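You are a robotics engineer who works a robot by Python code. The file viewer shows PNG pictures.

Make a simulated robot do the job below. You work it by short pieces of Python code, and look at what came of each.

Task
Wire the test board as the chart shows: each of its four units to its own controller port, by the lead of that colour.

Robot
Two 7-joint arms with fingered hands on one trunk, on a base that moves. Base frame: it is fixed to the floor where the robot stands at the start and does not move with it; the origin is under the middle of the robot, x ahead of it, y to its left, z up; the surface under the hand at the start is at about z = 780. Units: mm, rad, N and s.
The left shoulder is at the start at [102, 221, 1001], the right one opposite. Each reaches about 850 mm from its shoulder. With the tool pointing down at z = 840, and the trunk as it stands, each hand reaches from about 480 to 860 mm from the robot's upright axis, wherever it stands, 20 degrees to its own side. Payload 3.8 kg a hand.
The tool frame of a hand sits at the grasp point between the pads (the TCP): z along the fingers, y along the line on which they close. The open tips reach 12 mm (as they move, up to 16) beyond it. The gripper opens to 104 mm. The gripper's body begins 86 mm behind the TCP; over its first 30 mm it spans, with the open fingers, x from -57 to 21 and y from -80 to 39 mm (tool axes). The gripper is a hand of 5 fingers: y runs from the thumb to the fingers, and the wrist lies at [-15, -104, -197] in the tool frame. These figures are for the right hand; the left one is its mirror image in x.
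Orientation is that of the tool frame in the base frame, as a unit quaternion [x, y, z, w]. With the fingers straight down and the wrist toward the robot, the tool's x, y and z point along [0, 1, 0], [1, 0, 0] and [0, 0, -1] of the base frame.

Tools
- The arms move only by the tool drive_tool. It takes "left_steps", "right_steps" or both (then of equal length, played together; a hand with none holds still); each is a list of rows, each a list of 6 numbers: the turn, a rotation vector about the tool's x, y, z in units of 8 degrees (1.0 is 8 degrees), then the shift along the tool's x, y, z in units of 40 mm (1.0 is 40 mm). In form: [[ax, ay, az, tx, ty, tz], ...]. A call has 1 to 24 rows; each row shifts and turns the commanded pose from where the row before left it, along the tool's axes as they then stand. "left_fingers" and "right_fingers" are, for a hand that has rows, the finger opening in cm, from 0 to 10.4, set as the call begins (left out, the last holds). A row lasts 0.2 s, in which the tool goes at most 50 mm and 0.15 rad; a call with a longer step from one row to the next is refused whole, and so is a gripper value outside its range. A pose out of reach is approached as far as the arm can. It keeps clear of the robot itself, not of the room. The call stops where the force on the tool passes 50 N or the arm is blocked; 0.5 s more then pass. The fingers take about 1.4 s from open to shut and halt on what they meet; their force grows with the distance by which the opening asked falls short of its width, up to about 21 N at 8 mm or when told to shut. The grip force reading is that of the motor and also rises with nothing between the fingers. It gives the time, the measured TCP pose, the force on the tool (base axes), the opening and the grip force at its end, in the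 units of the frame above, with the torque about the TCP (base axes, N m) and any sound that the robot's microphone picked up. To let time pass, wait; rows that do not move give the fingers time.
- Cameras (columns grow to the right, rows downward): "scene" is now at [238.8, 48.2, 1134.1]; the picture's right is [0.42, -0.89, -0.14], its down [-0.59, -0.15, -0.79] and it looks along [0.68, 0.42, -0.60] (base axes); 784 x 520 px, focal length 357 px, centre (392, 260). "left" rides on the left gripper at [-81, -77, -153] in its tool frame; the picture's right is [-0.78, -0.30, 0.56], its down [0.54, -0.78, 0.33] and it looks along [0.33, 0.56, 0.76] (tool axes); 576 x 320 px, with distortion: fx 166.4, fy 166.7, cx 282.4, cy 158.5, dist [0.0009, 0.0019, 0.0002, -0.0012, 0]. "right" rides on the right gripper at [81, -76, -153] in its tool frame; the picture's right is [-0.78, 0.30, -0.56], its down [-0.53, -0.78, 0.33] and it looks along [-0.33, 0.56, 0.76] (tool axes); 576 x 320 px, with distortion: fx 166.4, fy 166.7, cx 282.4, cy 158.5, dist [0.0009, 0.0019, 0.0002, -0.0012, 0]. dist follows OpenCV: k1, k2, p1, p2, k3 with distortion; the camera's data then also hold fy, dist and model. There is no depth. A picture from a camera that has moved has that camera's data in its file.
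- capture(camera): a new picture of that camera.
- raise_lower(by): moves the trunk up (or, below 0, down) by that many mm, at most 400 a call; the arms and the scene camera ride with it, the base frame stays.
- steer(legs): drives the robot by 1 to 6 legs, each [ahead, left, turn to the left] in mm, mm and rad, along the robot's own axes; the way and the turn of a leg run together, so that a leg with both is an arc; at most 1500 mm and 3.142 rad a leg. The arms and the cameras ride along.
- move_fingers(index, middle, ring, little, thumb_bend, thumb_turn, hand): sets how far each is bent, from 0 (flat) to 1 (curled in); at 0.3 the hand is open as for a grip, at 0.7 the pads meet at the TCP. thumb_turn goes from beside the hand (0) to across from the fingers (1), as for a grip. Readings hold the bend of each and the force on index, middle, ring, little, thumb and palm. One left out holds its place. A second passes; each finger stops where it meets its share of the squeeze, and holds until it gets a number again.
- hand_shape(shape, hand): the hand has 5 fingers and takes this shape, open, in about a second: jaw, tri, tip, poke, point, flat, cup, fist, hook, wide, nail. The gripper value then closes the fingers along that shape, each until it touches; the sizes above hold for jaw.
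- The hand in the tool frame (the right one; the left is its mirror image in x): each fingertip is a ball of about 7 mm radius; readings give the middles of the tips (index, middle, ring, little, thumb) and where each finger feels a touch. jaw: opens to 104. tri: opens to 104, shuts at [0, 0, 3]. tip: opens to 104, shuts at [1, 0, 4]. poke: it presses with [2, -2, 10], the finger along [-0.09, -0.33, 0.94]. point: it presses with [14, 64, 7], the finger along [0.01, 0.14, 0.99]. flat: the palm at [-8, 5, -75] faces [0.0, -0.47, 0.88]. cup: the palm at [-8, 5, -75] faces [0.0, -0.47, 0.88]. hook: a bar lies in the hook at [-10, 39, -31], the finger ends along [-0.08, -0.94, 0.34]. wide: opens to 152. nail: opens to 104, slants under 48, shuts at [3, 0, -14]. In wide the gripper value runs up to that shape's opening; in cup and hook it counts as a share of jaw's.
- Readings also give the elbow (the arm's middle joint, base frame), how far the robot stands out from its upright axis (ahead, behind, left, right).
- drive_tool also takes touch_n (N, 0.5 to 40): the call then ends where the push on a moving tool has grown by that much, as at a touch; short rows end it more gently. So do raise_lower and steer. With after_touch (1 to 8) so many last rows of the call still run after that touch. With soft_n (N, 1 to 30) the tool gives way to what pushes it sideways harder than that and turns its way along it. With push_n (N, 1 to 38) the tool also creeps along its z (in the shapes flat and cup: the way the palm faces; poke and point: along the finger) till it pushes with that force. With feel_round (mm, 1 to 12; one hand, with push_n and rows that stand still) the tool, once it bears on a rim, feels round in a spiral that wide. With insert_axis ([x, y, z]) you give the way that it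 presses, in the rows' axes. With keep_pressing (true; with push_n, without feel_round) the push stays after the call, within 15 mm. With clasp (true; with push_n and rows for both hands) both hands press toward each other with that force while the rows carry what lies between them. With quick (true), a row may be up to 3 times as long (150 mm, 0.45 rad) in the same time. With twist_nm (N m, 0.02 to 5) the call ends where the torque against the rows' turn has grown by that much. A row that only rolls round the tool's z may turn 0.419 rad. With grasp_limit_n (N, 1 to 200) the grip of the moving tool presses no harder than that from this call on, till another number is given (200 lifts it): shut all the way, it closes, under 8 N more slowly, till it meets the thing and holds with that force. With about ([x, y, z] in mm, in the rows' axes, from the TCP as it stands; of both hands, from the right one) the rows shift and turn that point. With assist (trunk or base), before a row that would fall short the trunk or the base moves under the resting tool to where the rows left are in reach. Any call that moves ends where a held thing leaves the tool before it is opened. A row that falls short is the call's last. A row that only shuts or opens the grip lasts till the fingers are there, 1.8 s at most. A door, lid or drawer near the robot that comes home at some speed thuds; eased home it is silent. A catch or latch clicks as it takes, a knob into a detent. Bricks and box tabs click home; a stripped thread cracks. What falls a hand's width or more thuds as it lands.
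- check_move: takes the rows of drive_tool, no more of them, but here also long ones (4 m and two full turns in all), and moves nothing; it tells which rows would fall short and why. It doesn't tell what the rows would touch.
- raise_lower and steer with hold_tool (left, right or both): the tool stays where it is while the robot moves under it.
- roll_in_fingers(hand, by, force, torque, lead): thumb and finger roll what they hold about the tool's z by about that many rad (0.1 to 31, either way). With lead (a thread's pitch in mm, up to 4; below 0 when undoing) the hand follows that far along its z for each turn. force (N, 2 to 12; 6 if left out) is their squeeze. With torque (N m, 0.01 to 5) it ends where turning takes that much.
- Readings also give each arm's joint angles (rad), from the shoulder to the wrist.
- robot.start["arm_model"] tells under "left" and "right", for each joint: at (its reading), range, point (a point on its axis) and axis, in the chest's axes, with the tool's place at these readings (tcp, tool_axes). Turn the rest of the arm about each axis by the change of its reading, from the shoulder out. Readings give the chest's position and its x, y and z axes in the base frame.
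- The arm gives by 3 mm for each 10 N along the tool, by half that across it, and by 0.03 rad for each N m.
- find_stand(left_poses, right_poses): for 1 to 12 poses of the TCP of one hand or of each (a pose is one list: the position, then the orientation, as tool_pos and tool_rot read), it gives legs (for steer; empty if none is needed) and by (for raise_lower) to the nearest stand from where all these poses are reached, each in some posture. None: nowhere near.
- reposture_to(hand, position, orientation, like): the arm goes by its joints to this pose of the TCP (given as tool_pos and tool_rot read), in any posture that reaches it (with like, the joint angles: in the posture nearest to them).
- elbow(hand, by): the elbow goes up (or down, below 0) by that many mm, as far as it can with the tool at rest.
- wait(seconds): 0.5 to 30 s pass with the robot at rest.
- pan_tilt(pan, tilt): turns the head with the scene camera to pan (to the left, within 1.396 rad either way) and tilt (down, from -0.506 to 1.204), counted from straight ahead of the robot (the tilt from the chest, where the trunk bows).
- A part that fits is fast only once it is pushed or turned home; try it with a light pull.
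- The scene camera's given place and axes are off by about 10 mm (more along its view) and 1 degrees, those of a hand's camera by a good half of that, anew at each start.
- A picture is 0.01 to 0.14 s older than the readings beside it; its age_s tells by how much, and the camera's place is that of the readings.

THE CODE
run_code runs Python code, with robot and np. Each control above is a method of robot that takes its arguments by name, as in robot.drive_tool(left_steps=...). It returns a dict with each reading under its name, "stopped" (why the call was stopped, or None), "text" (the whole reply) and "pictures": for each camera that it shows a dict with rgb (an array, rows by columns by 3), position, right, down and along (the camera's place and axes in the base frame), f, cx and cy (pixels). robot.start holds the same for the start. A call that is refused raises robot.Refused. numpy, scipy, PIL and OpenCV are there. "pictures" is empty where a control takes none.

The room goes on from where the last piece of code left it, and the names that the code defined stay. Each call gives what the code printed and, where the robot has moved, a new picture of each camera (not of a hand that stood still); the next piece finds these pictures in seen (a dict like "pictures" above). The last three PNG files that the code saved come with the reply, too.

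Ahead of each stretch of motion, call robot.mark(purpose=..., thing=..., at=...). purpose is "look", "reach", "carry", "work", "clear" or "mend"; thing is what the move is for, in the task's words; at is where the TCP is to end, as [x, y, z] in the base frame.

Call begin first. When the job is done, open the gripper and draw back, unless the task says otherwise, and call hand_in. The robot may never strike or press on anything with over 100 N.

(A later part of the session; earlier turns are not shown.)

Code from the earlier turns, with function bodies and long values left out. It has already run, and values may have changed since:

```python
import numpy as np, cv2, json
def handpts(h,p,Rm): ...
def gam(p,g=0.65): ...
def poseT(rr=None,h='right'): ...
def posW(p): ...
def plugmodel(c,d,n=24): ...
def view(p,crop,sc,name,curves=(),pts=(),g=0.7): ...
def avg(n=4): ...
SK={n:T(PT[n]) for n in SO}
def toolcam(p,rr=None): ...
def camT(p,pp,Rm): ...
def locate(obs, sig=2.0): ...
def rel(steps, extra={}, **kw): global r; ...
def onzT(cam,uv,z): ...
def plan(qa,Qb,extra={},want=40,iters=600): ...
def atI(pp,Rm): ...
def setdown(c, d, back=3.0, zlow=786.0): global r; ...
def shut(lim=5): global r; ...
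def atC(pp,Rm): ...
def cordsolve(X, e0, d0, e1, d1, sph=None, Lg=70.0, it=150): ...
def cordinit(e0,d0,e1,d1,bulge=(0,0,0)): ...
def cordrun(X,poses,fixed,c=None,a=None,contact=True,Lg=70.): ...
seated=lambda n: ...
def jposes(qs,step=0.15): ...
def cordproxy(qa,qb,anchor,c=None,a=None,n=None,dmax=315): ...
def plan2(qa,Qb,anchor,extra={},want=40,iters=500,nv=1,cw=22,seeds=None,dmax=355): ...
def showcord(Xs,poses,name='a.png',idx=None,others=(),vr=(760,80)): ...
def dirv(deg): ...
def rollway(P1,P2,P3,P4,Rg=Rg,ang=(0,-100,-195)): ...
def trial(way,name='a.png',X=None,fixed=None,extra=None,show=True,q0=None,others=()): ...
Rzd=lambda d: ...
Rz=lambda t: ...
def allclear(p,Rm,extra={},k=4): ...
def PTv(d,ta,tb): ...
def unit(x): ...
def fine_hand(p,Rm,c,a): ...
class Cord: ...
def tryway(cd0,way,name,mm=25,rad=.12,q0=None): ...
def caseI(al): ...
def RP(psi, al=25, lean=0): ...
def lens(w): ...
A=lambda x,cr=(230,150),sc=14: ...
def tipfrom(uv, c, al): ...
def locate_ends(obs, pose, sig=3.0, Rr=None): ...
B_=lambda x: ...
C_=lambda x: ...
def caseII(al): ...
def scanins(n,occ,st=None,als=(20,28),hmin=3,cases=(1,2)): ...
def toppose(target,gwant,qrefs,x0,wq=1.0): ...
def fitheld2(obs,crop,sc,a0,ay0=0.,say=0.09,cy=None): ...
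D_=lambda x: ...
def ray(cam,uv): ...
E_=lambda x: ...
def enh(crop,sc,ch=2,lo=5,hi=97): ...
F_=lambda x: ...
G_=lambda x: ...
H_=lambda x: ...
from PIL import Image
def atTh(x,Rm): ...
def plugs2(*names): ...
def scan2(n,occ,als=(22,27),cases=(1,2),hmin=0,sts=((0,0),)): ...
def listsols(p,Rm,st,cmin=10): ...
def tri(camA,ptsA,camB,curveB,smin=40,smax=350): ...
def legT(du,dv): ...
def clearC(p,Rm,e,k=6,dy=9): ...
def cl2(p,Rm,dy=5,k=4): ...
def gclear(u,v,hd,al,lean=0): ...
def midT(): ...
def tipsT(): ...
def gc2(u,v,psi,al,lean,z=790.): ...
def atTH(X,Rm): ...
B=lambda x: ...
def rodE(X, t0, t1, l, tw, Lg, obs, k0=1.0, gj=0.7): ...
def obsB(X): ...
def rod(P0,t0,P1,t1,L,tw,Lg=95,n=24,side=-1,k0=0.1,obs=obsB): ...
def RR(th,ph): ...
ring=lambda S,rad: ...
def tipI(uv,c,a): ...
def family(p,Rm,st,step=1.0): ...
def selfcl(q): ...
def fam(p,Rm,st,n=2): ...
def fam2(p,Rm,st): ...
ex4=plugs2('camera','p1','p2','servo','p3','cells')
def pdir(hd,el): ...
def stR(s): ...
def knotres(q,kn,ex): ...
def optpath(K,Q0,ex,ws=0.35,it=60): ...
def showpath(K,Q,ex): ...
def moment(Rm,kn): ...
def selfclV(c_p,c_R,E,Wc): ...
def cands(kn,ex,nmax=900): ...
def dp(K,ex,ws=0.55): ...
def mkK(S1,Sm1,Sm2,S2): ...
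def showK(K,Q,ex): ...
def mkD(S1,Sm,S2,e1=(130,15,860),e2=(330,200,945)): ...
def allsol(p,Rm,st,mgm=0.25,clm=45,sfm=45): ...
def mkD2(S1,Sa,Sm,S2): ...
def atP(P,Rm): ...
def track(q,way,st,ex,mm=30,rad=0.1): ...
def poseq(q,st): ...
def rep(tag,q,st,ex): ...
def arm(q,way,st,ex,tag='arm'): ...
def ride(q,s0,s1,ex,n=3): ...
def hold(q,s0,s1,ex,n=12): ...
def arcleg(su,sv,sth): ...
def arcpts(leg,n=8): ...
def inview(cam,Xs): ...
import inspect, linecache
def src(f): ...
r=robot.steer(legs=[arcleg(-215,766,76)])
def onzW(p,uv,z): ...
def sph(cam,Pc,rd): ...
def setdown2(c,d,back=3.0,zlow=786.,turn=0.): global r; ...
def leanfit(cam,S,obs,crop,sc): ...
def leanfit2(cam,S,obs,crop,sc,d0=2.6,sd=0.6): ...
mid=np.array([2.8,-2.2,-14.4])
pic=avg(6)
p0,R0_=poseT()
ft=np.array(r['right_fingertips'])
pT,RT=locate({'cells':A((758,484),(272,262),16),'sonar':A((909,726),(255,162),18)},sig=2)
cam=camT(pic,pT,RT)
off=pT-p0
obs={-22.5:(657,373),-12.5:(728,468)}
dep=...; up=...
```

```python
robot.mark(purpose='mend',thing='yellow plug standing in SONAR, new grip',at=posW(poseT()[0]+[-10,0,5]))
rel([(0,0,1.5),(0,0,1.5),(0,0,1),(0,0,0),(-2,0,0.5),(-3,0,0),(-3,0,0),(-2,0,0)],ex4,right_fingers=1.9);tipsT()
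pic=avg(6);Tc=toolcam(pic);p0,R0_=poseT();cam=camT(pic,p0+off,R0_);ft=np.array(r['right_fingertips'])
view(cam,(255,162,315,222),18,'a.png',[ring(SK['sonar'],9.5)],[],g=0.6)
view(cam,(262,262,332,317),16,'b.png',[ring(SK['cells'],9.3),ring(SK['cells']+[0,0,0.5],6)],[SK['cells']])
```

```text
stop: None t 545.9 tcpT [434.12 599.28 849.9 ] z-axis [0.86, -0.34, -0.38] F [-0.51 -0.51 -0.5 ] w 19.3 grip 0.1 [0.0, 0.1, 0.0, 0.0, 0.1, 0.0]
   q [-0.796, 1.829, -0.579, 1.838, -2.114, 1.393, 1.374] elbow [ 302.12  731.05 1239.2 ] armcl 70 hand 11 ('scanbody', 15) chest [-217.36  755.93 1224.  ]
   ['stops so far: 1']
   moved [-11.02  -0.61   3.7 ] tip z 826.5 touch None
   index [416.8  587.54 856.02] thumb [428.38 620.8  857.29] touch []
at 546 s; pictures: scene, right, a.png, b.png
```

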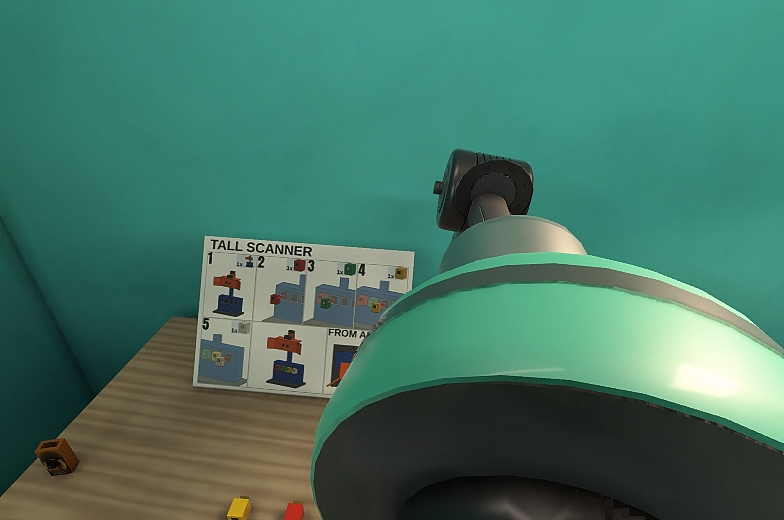

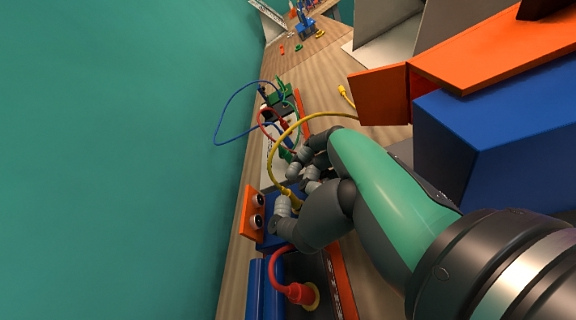

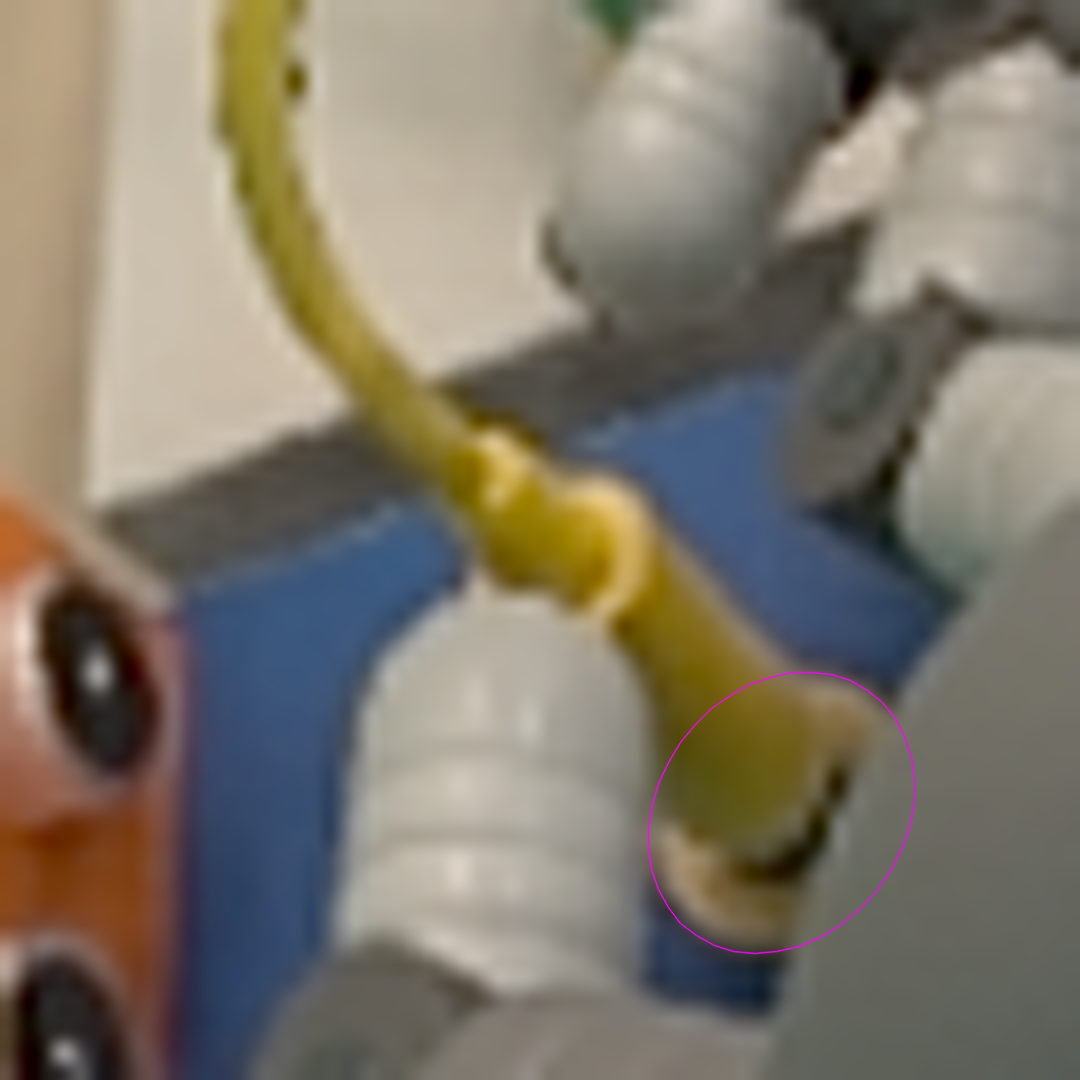

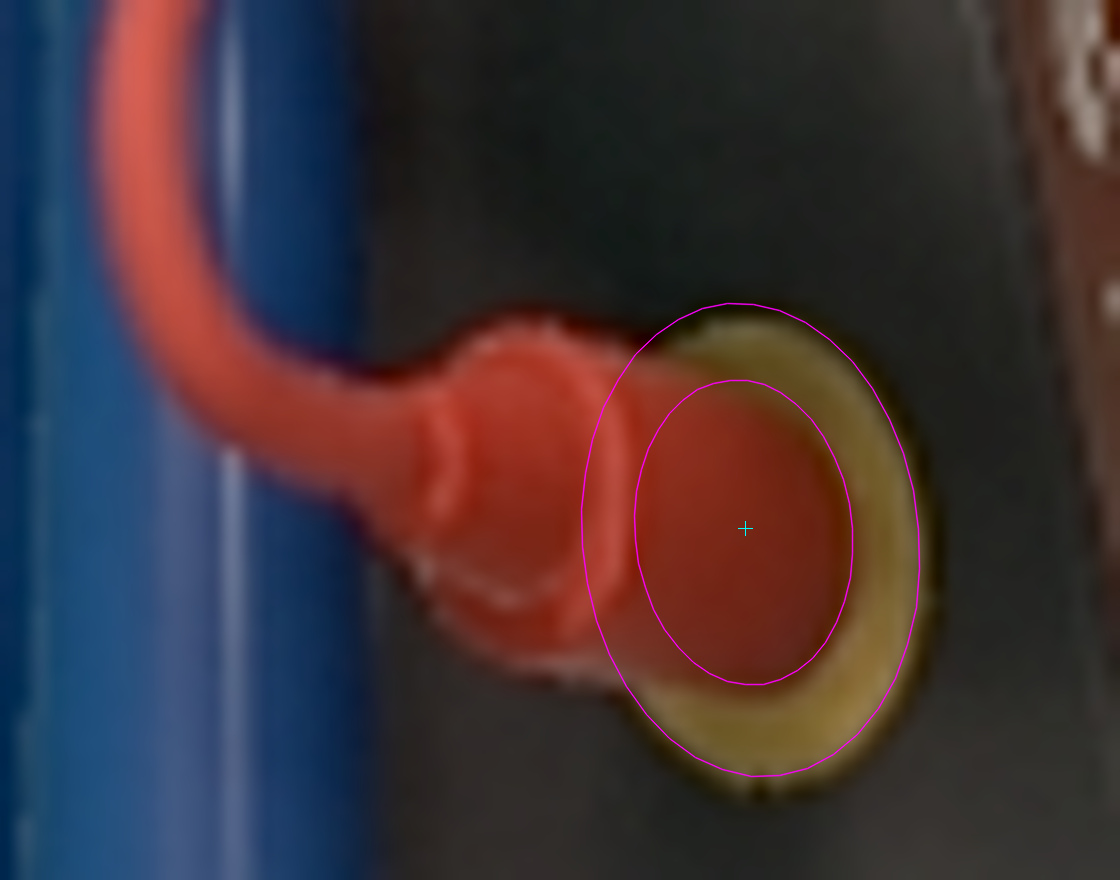

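```python
pT,RT=locate({'cells':A((750,540),(262,262),16),'sonar':A((783,812),(255,162),18)},sig=2);cam=camT(pic,pT,RT);off=pT-p0
obs={-22.5:(487,476),-12.5:(558,568),12.5:(738,768)}
up,dep=leanfit2(cam,SK['sonar'],obs,(255,162),18,6,4)
view(cam,(255,162,315,222),18,'a.png',[ring(SK['sonar'],9.5)]+plugmodel(SK['sonar']+up*(26-dep),-up),[],g=0.6)
rl=SK['sonar']+up*(26-dep+12.5+6);zh=unit(RT[:,2]*[1,1,0]);yh=unit(RT[:,1]*[1,1,0]);d=rl-(pT+RT@mid);print('relief - pinch',d,'along z %.1f y %.1f'%(d@zh,d@yh))
print(RT.T@(rl-pT))
```

```text
shift [ 1.15 -1.13 -0.01 -0.13 -0.14  0.18] res [ 0.01 -0.05 -0.05  0.05]
lean [-0.048, -0.011] depth 6.8 res [-0.7  0.2  0.9 -0.2  0.3 -0.5  0.2]
relief - pinch [ 3.07  0.33 -0.24] along z 2.7 y -1.4
[  3.59  -3.64 -11.78]
at 546 s; pictures: a.png
```

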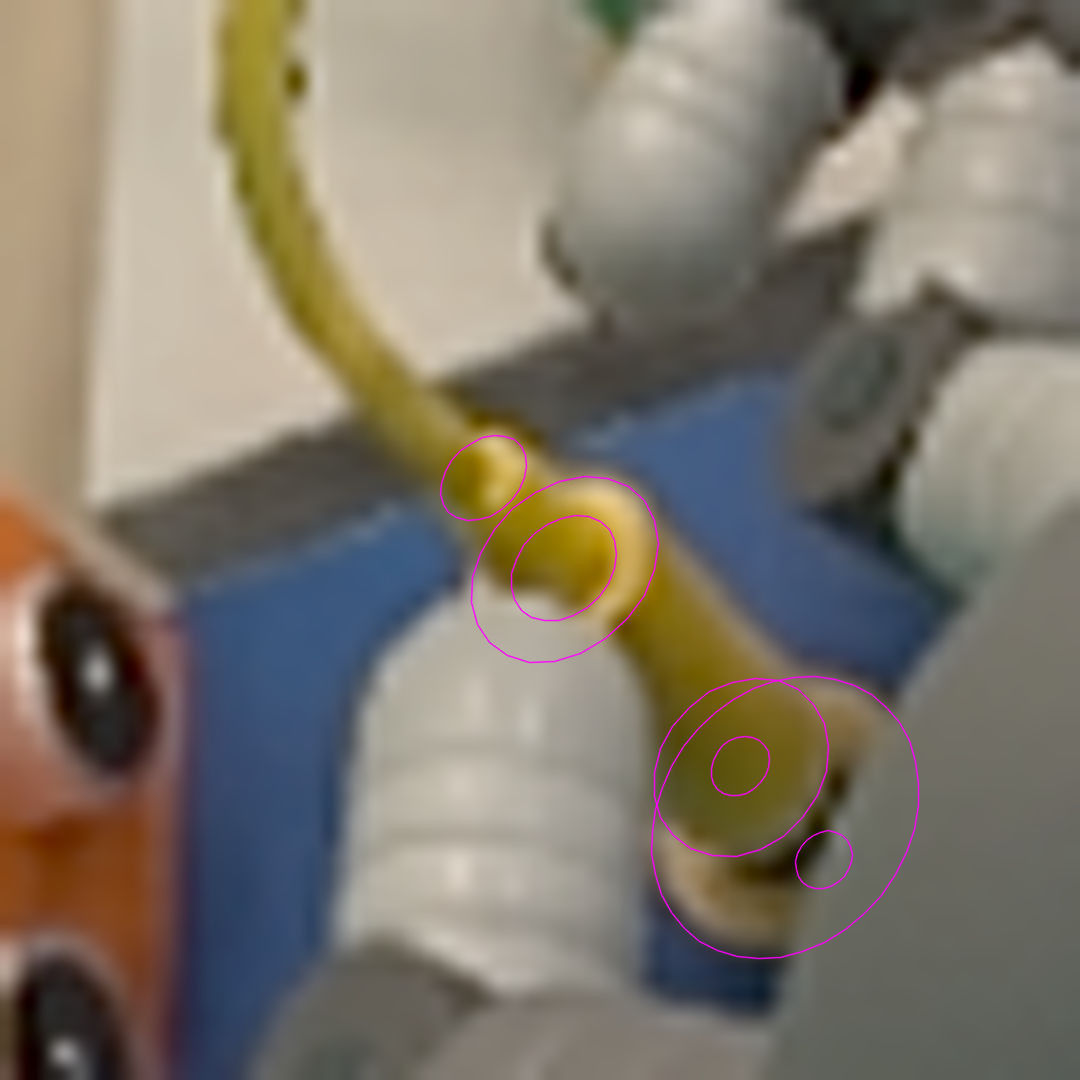

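```python
rel([(0.7,1.2,0.8),(0,0,0),(0,0,0),(0,0,0),(0,0,0)],ex4,right_fingers=0,grasp_limit_n=7);tipsT()
pic=avg(6);Tc=toolcam(pic);p0,R0_=poseT();cam=camT(pic,p0+off,R0_);ft=np.array(r['right_fingertips'])
view(cam,(255,162,315,222),18,'a.png',[ring(SK['sonar'],9.5)]+plugmodel(SK['sonar']+[0,0,26-dep],[0,0,-1.]),[p0+off+R0_@ft[0],p0+off+R0_@ft[4]],g=0.6)
view(cam,(262,262,332,317),16,'b.png',[ring(SK['cells'],9.3),ring(SK['cells']+[0,0,0.5],6)],[SK['cells']])
```

```text
stop: None t 547.4 tcpT [435.43 599.73 850.6 ] z-axis [0.86, -0.34, -0.38] F [0.45 0.22 1.  ] w 3.6 grip 3.6 [2.9, 0.1, 0.0, 0.0, 2.8, 0.0]
   q [-0.792, 1.833, -0.579, 1.838, -2.11, 1.393, 1.37] elbow [ 300.6   732.67 1239.4 ] armcl 72 hand 13 ('scanbody', 15) chest [-217.46  755.95 1224.1 ]
   ['stops so far: 1']
   moved [1.31 0.46 0.7 ] tip z 827.2 touch [[0.6, 0.0, -9.2], None, None, None, [1.3, -7.2, -9.5]]
   index [422.74 598.14 859.82] thumb [428.94 616.69 859.29] touch [[427.7, 602.7, 854.6], None, None, None, [430.4, 609.4, 855.6]]
at 547 s; pictures: scene, right, a.png, b.png
```

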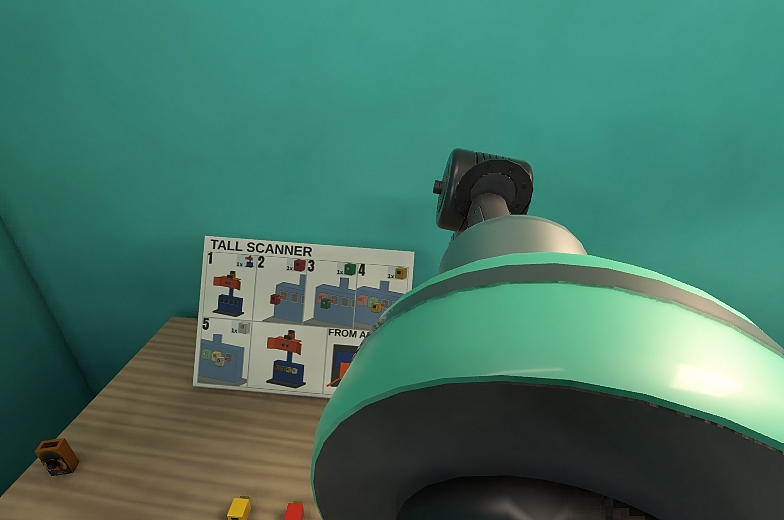

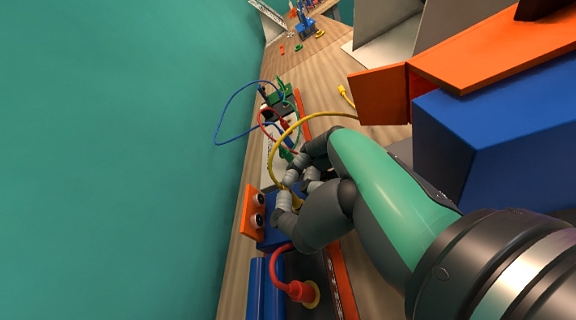

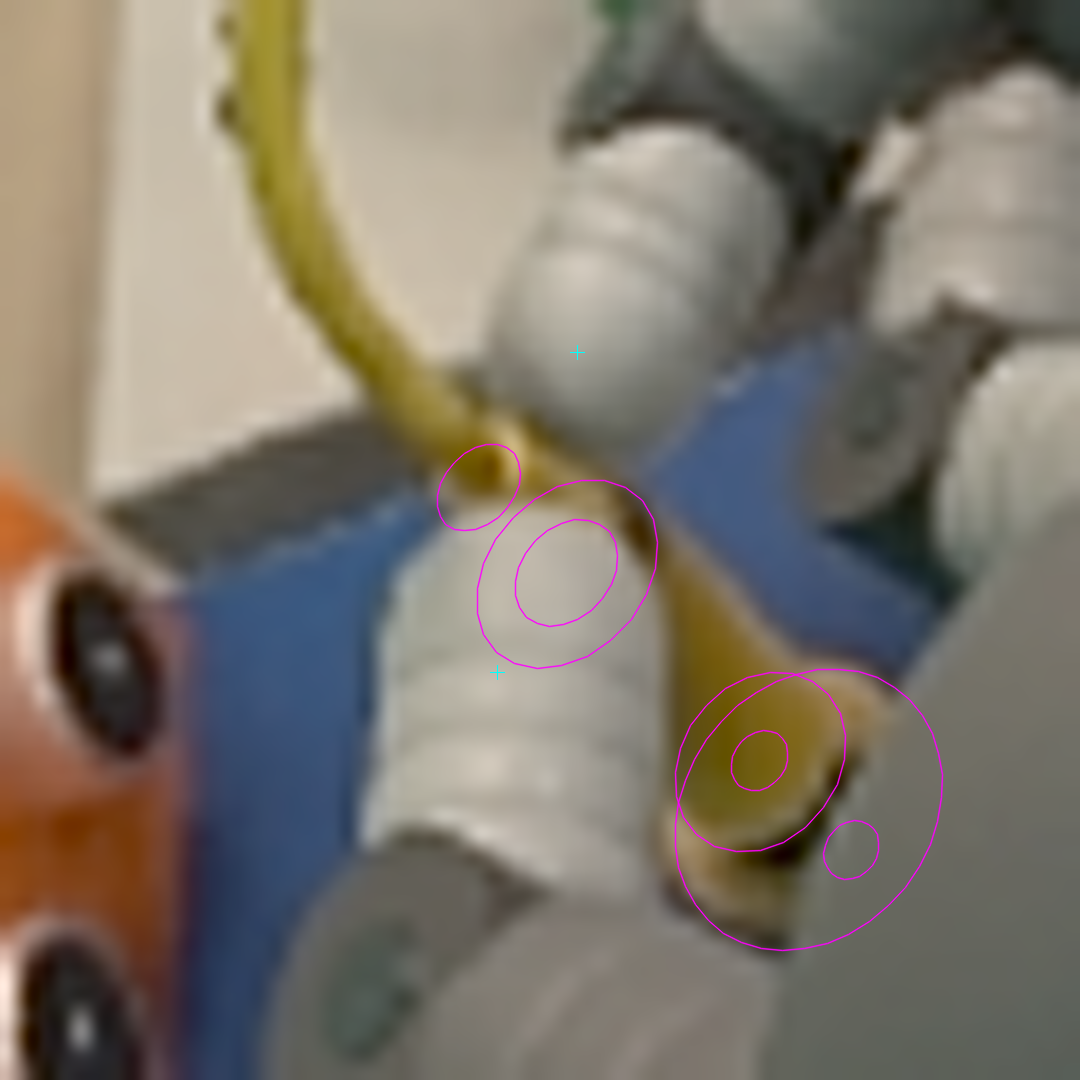

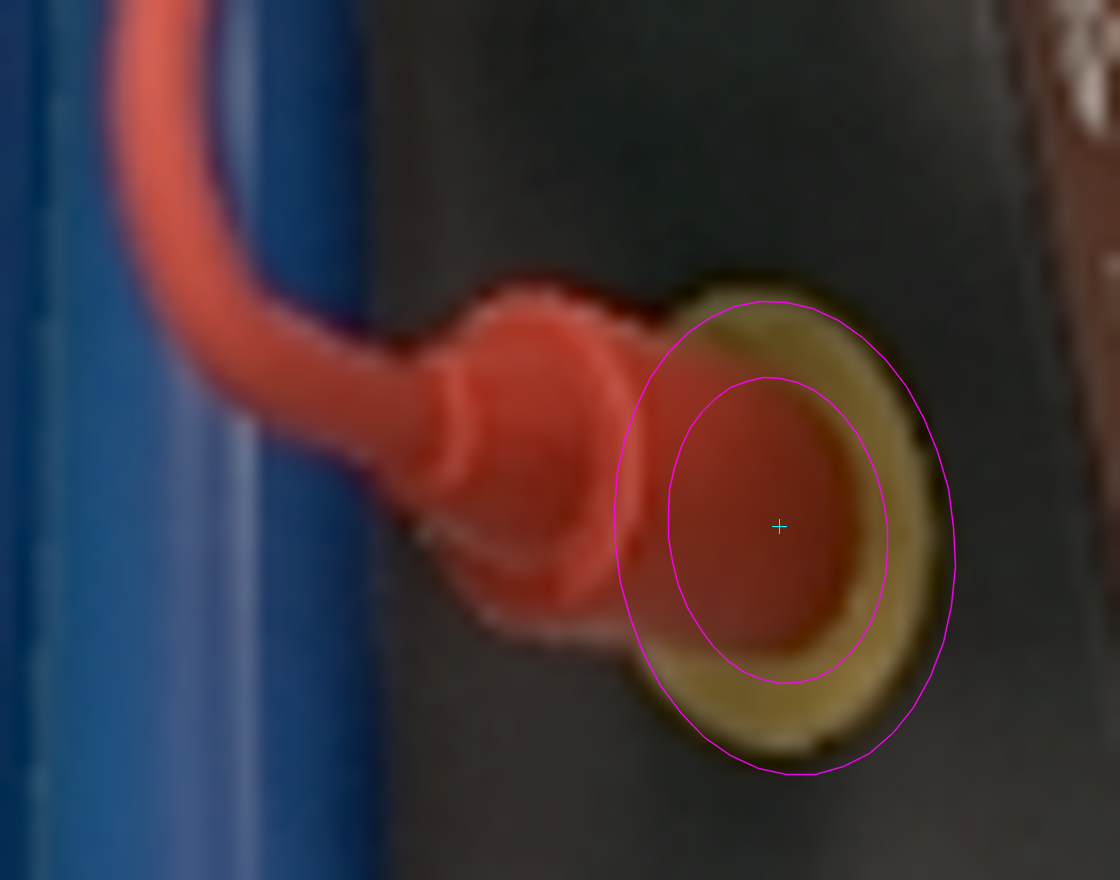

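```python
robot.mark(purpose='work',thing='yellow plug home in SONAR',at=posW(poseT()[0]-[0,0,15]))
rel([(0.4,0.1,-0.5)]*2+[(0,0,-2)]*3+[(0,0,-1.5)]*6,ex4,right_fingers=0,grasp_limit_n=18,touch_n=20);tipsT()
pic=avg(6);Tc=toolcam(pic);p0,R0_=poseT();cam=camT(pic,p0+[0.7,-0.7,0.3],R0_);ft=np.array(r['right_fingertips'])
view(cam,(255,162,315,222),18,'a.png',[ring(SK['sonar'],9.5)]+plugmodel(SK['sonar']+[0,0,13],[0,0,-1.]),[],g=0.6)
```

```text
stop: stopped in row 11 (right hand): the force on the tool changed by as much as was asked; the commanded pose now lies on the row's line, as far along as the tool got t 550.3 tcpT [435.61 599.09 843.6 ] z-axis [0.86, -0.34, -0.38] F [-0.26 -3.41  5.5 ] w 0.4 grip 18.3 [19.8, 0.0, 0.1, 0.0, 17.0, 0.0]
   q [-0.805, 1.789, -0.546, 1.808, -2.135, 1.419, 1.349] elbow [ 298.84  722.01 1233.8 ] armcl 68 hand 12 ('scanbody', 15) chest [-216.73  754.48 1224.1 ]
   ['heard: snap', 'stops so far: 1', "stopped in row 11 (right hand): the force on the tool changed by as much as was asked; the commanded pose now lies on the row's line, as far along as the tool got"]
   moved [ 0.18 -0.65 -7.  ] tip z 820.2 touch [[-0.8, 0.2, -8.6], None, None, None, [1.6, -6.9, -7.7]]
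   index [423.39 598.1  852.03] thumb [428.61 614.54 852.19] touch [[427.9, 601.9, 846.1], None, None, None, [432.1, 607.8, 848.1]]
at 550 s; pictures: scene, right, a.png
```

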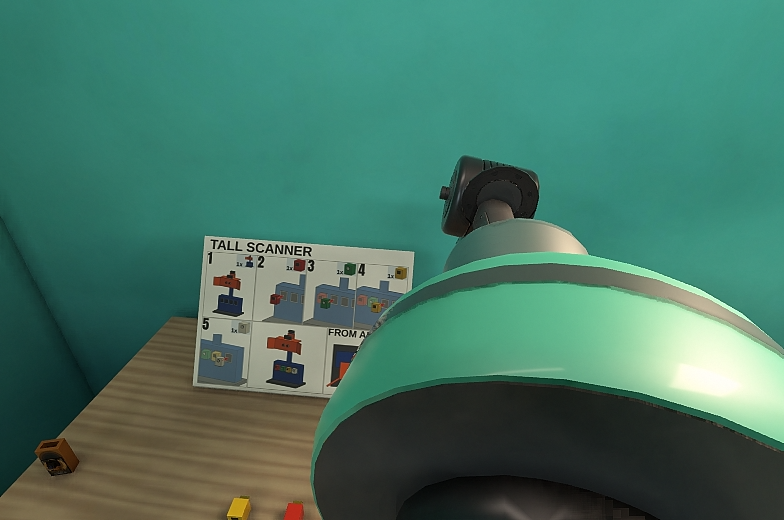

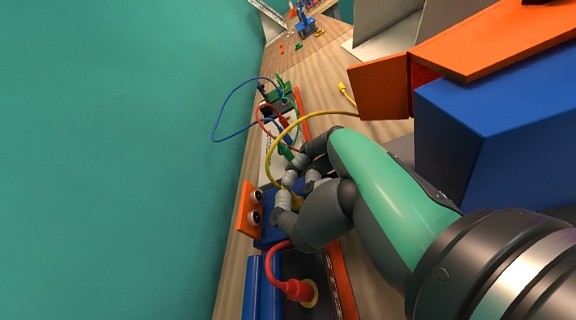

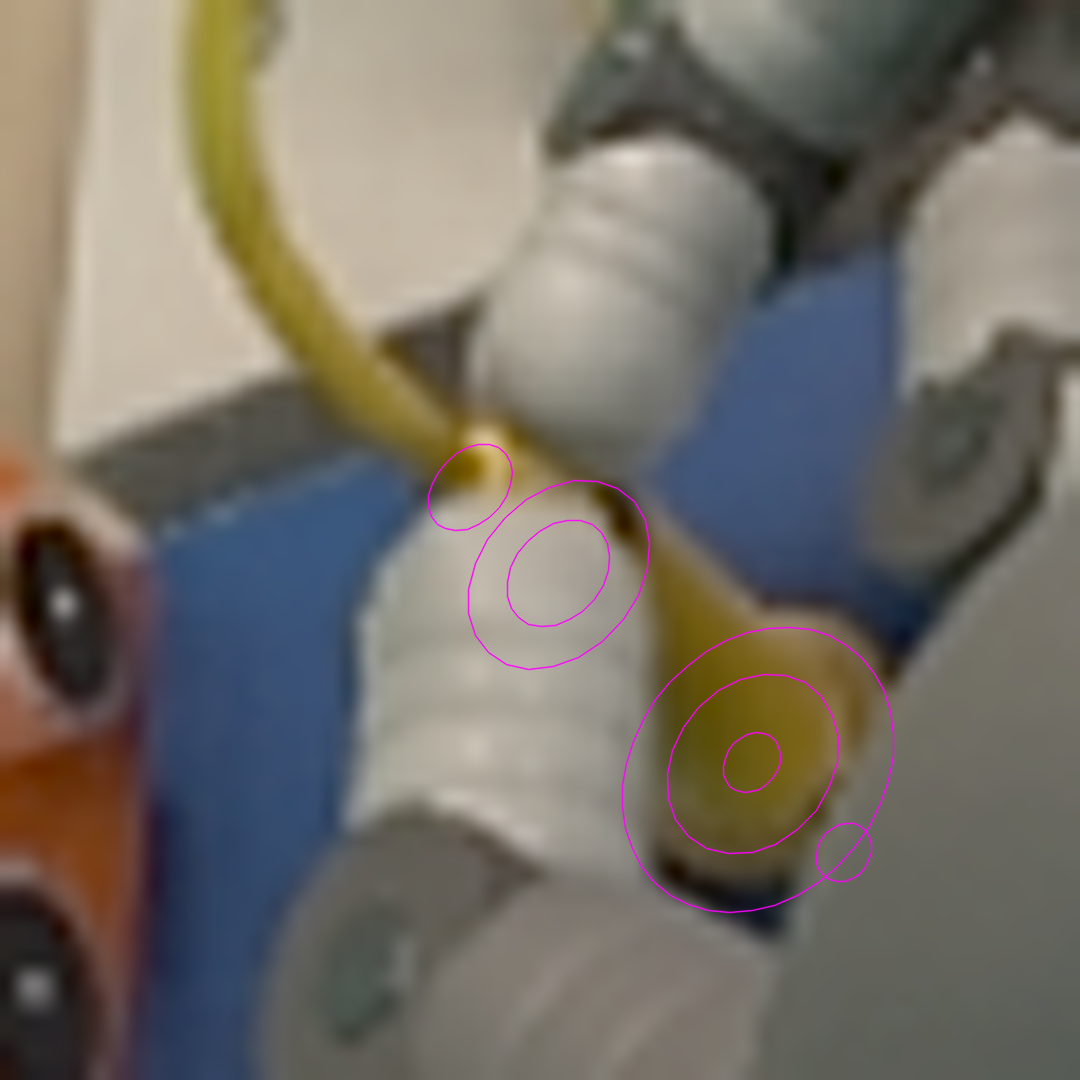

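```python
rel([(0,0,1.2)]*4,ex4,touch_n=9.0);tipsT()
pic=avg(6);Tc=toolcam(pic);p0,R0_=poseT();cam=camT(pic,p0+[0.7,-0.2,0.8],R0_);ft=np.array(r['right_fingertips'])
view(cam,(255,162,315,222),18,'a.png',[ring(SK['sonar'],9.5)]+plugmodel(SK['sonar']+[0,0,13],[0,0,-1.]),[],g=0.6)
Image.fromarray(cv2.resize(gam(pic,0.6)[40:320,180:460],None,fx=4,fy=4,interpolation=cv2.INTER_CUBIC)).save('b.png')
```

```text
stop: None t 551.6 tcpT [437.09 600.94 845.3 ] z-axis [0.86, -0.34, -0.38] F [ 1.75 -1.46 -0.2 ] w 0.0 grip 11.1 [13.9, 0.0, 0.1, 0.0, 13.2, 0.1]
   q [-0.798, 1.808, -0.56, 1.819, -2.122, 1.408, 1.356] elbow [ 296.98  727.16 1236.4 ] armcl 69 hand 12 ('scanbody', 15) chest [-216.49  754.13 1223.  ]
   ['stops so far: 1']
   moved [1.48 1.85 1.7 ] tip z 821.9 touch [[2.2, 0.2, -10.3], None, None, None, [0.0, -5.5, -11.2]]
   index [424.88 599.95 853.74] thumb [428.28 615.85 852.35] touch [[428.9, 603.9, 851.3], None, None, None, [429.5, 609.8, 849.7]]
at 552 s; pictures: scene, a.png, b.png
```

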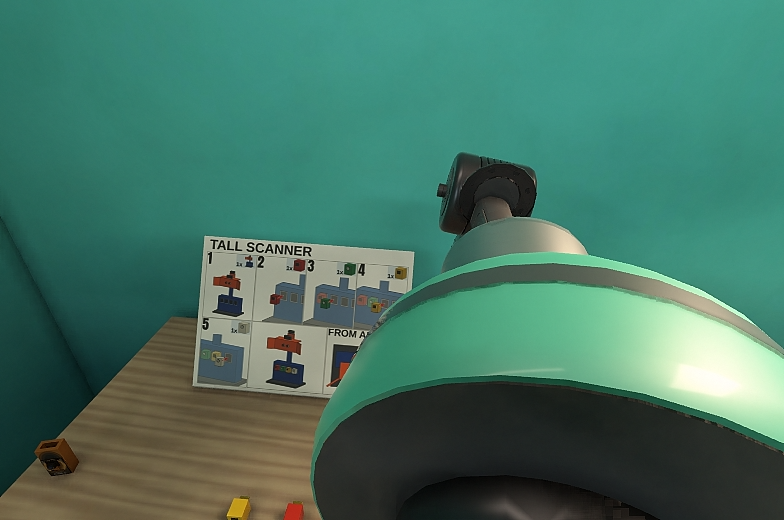

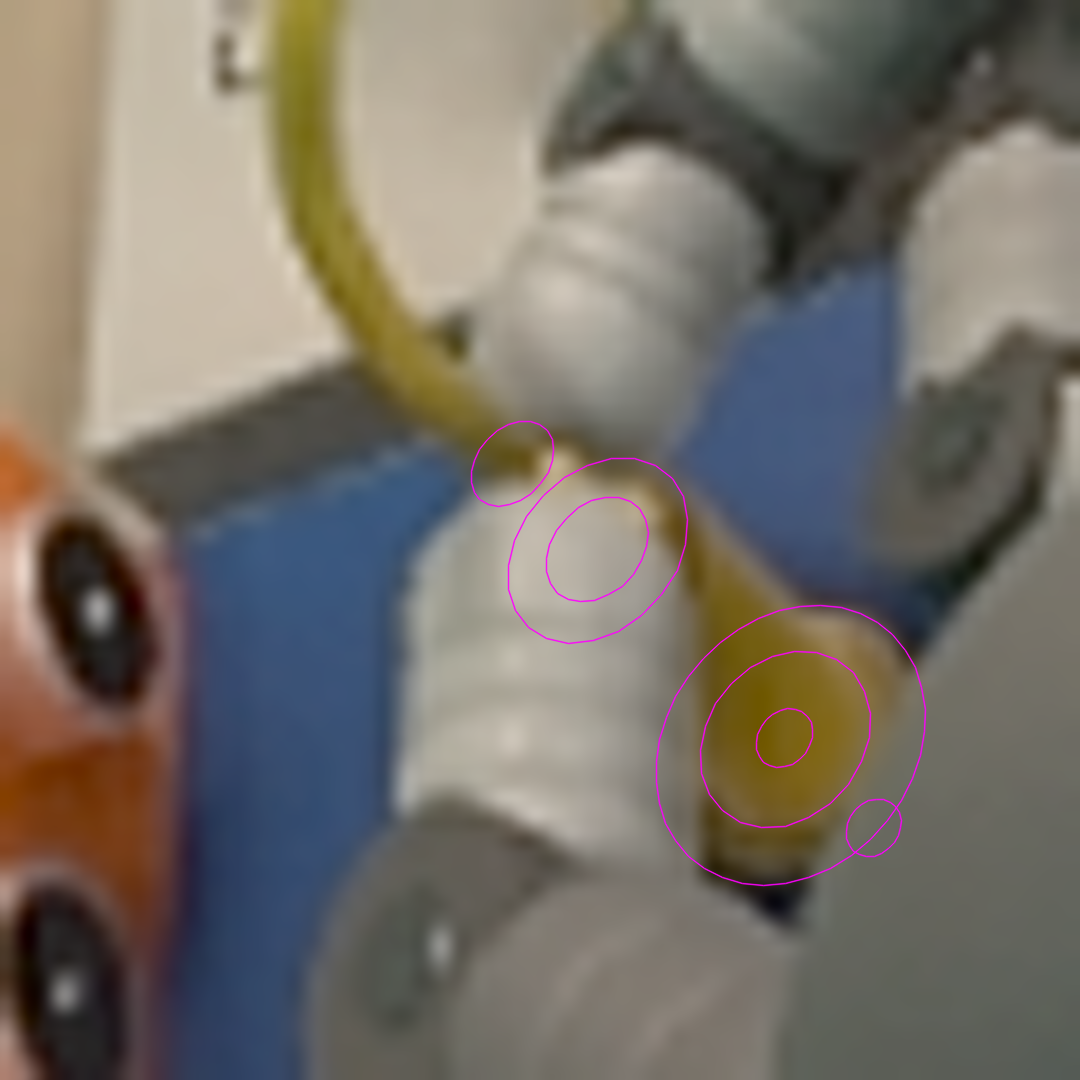

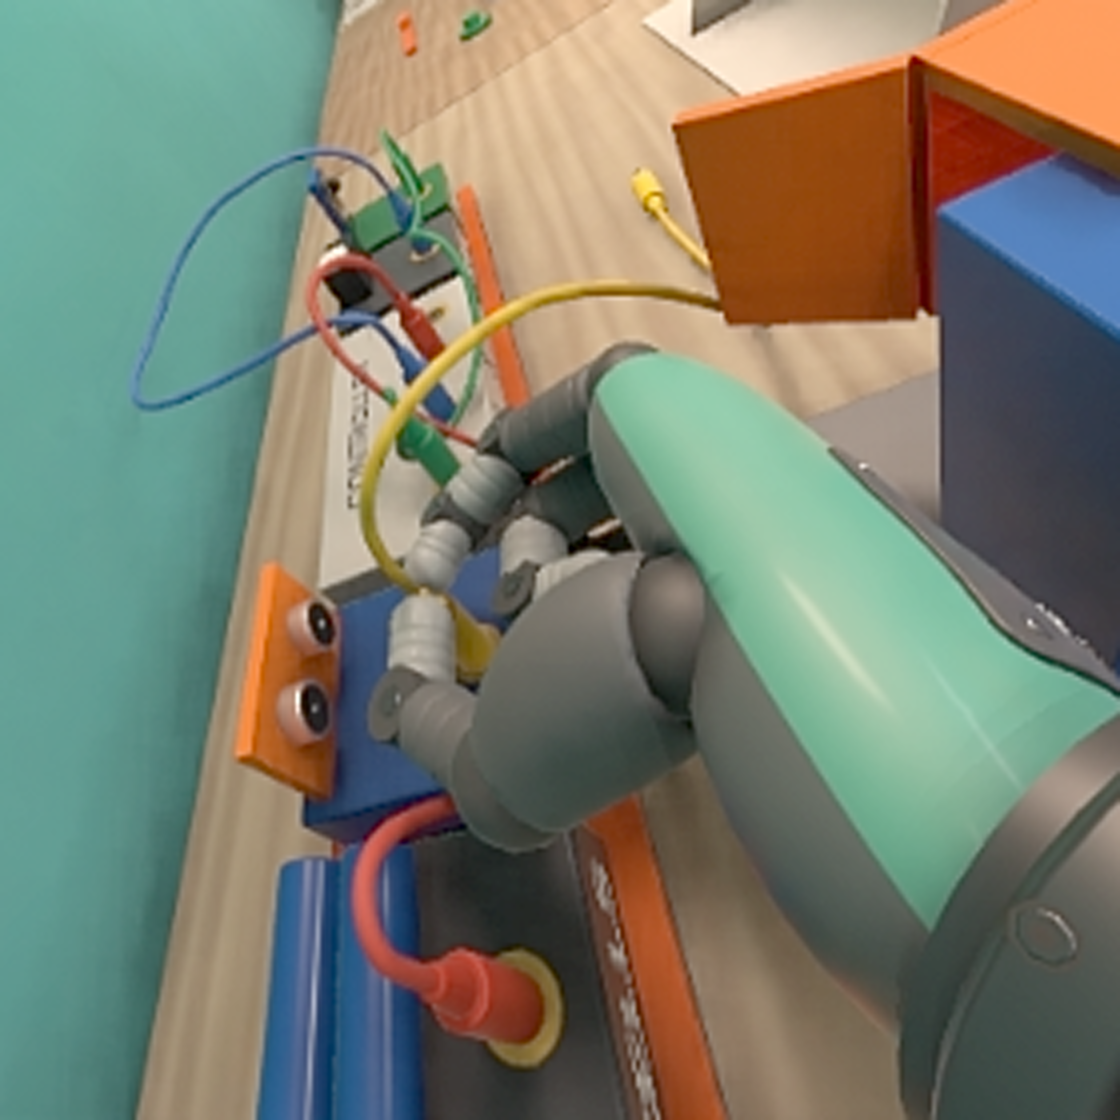

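```python
cpts=[(400,575),(375,535),(372,480),(400,412),(450,355),(520,305),(600,288),(660,293),(718,302)]
for hdg in (-110,-125,-140):
    nrm=dirv(hdg+90);out=[]
    for xy in cpts:
        o,d=ray(cam,*A(xy,(180,40),4));s=((SK['sonar']-o)@nrm)/(d@nrm);out.append((o+s*d).round(0).astype(int).tolist())
    print(hdg,out)
print([onzT(cam,A(xy,(180,40),4),z).round(0).tolist() for xy,z in (((646,188),788),((660,213),788),((685,242),784),((708,266),784))])
P,rad=handpts('right',*poseT());print(P[:9].round(0).tolist())
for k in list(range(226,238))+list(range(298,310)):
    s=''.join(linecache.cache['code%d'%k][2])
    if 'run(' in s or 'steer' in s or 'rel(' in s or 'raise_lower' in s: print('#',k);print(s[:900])
```

```text
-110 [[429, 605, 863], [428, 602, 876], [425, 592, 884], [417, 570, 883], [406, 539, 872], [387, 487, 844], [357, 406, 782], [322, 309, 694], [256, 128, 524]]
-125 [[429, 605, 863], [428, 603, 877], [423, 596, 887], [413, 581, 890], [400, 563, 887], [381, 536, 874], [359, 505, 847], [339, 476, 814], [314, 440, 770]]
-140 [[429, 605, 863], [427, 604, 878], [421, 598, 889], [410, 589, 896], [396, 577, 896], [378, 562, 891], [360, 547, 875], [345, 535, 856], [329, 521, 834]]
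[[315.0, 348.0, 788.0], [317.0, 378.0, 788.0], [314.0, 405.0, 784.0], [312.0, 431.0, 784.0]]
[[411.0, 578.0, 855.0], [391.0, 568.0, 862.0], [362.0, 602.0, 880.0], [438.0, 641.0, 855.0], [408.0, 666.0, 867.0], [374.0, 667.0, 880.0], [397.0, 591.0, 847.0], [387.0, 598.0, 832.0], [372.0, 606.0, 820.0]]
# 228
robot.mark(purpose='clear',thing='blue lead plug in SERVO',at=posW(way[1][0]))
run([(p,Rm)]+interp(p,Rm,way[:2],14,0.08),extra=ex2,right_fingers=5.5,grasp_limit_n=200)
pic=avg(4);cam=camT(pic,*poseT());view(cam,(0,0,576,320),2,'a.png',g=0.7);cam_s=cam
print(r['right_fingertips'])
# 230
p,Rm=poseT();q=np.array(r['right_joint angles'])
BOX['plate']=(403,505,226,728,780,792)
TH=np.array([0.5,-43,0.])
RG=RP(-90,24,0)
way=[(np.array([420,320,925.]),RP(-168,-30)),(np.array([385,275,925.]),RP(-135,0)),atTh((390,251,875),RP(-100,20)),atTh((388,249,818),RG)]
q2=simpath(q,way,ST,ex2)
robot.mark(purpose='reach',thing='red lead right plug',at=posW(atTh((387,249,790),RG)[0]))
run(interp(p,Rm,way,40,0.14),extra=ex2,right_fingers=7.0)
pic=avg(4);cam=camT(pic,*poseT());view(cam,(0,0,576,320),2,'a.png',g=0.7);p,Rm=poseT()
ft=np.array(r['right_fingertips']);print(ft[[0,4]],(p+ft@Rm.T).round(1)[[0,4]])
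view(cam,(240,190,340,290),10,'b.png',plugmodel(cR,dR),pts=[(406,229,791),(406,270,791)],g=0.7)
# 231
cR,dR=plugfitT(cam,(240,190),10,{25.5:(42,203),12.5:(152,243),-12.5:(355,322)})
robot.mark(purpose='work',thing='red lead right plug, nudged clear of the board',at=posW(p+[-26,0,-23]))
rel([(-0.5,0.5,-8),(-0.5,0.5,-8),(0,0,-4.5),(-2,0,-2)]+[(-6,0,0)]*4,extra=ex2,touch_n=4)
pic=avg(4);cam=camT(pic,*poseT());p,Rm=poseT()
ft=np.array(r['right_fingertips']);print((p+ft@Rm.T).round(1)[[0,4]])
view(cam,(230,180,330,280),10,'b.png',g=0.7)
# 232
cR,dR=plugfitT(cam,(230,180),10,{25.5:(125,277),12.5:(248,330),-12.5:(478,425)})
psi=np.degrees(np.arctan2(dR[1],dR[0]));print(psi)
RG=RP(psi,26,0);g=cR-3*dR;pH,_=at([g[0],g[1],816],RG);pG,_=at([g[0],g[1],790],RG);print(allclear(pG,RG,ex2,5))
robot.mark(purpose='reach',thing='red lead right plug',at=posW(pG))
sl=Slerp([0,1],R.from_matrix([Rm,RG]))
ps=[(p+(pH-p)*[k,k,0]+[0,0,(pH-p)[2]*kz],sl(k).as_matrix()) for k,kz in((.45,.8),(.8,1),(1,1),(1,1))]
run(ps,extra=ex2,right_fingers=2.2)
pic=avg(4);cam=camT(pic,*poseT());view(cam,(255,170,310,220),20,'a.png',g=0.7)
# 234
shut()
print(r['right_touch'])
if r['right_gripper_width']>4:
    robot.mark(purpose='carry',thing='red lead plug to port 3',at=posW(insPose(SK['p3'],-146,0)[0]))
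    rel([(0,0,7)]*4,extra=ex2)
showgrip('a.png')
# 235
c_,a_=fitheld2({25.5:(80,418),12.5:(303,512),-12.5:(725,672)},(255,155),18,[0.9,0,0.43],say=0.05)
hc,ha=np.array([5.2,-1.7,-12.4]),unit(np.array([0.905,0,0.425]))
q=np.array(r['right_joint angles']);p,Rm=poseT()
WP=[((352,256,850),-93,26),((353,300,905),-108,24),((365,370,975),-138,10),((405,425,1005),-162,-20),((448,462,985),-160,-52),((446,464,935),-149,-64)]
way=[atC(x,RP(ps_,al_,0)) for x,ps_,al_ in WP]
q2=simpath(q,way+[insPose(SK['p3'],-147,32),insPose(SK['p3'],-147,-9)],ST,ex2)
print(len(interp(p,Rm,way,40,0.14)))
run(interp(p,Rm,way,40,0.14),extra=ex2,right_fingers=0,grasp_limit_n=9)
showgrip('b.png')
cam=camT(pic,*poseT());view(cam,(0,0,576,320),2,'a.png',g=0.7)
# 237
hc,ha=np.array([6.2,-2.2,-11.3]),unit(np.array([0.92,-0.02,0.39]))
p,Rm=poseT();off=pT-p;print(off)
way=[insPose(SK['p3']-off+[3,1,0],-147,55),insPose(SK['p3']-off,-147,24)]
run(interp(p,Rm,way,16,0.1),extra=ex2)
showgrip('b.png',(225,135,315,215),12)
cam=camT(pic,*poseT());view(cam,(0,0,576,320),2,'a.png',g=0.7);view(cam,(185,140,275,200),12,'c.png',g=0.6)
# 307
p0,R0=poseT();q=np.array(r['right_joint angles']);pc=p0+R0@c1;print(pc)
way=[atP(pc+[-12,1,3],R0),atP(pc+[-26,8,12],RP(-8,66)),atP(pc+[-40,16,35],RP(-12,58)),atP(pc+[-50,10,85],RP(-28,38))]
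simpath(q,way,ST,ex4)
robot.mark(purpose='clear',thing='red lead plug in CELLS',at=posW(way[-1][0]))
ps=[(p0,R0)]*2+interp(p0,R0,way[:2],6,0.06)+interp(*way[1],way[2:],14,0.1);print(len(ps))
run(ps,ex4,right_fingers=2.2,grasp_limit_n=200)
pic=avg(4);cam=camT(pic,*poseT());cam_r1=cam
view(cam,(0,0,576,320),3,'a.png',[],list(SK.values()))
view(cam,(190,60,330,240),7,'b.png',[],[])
at 552 s; pictures: none, as the robot has not moved
```

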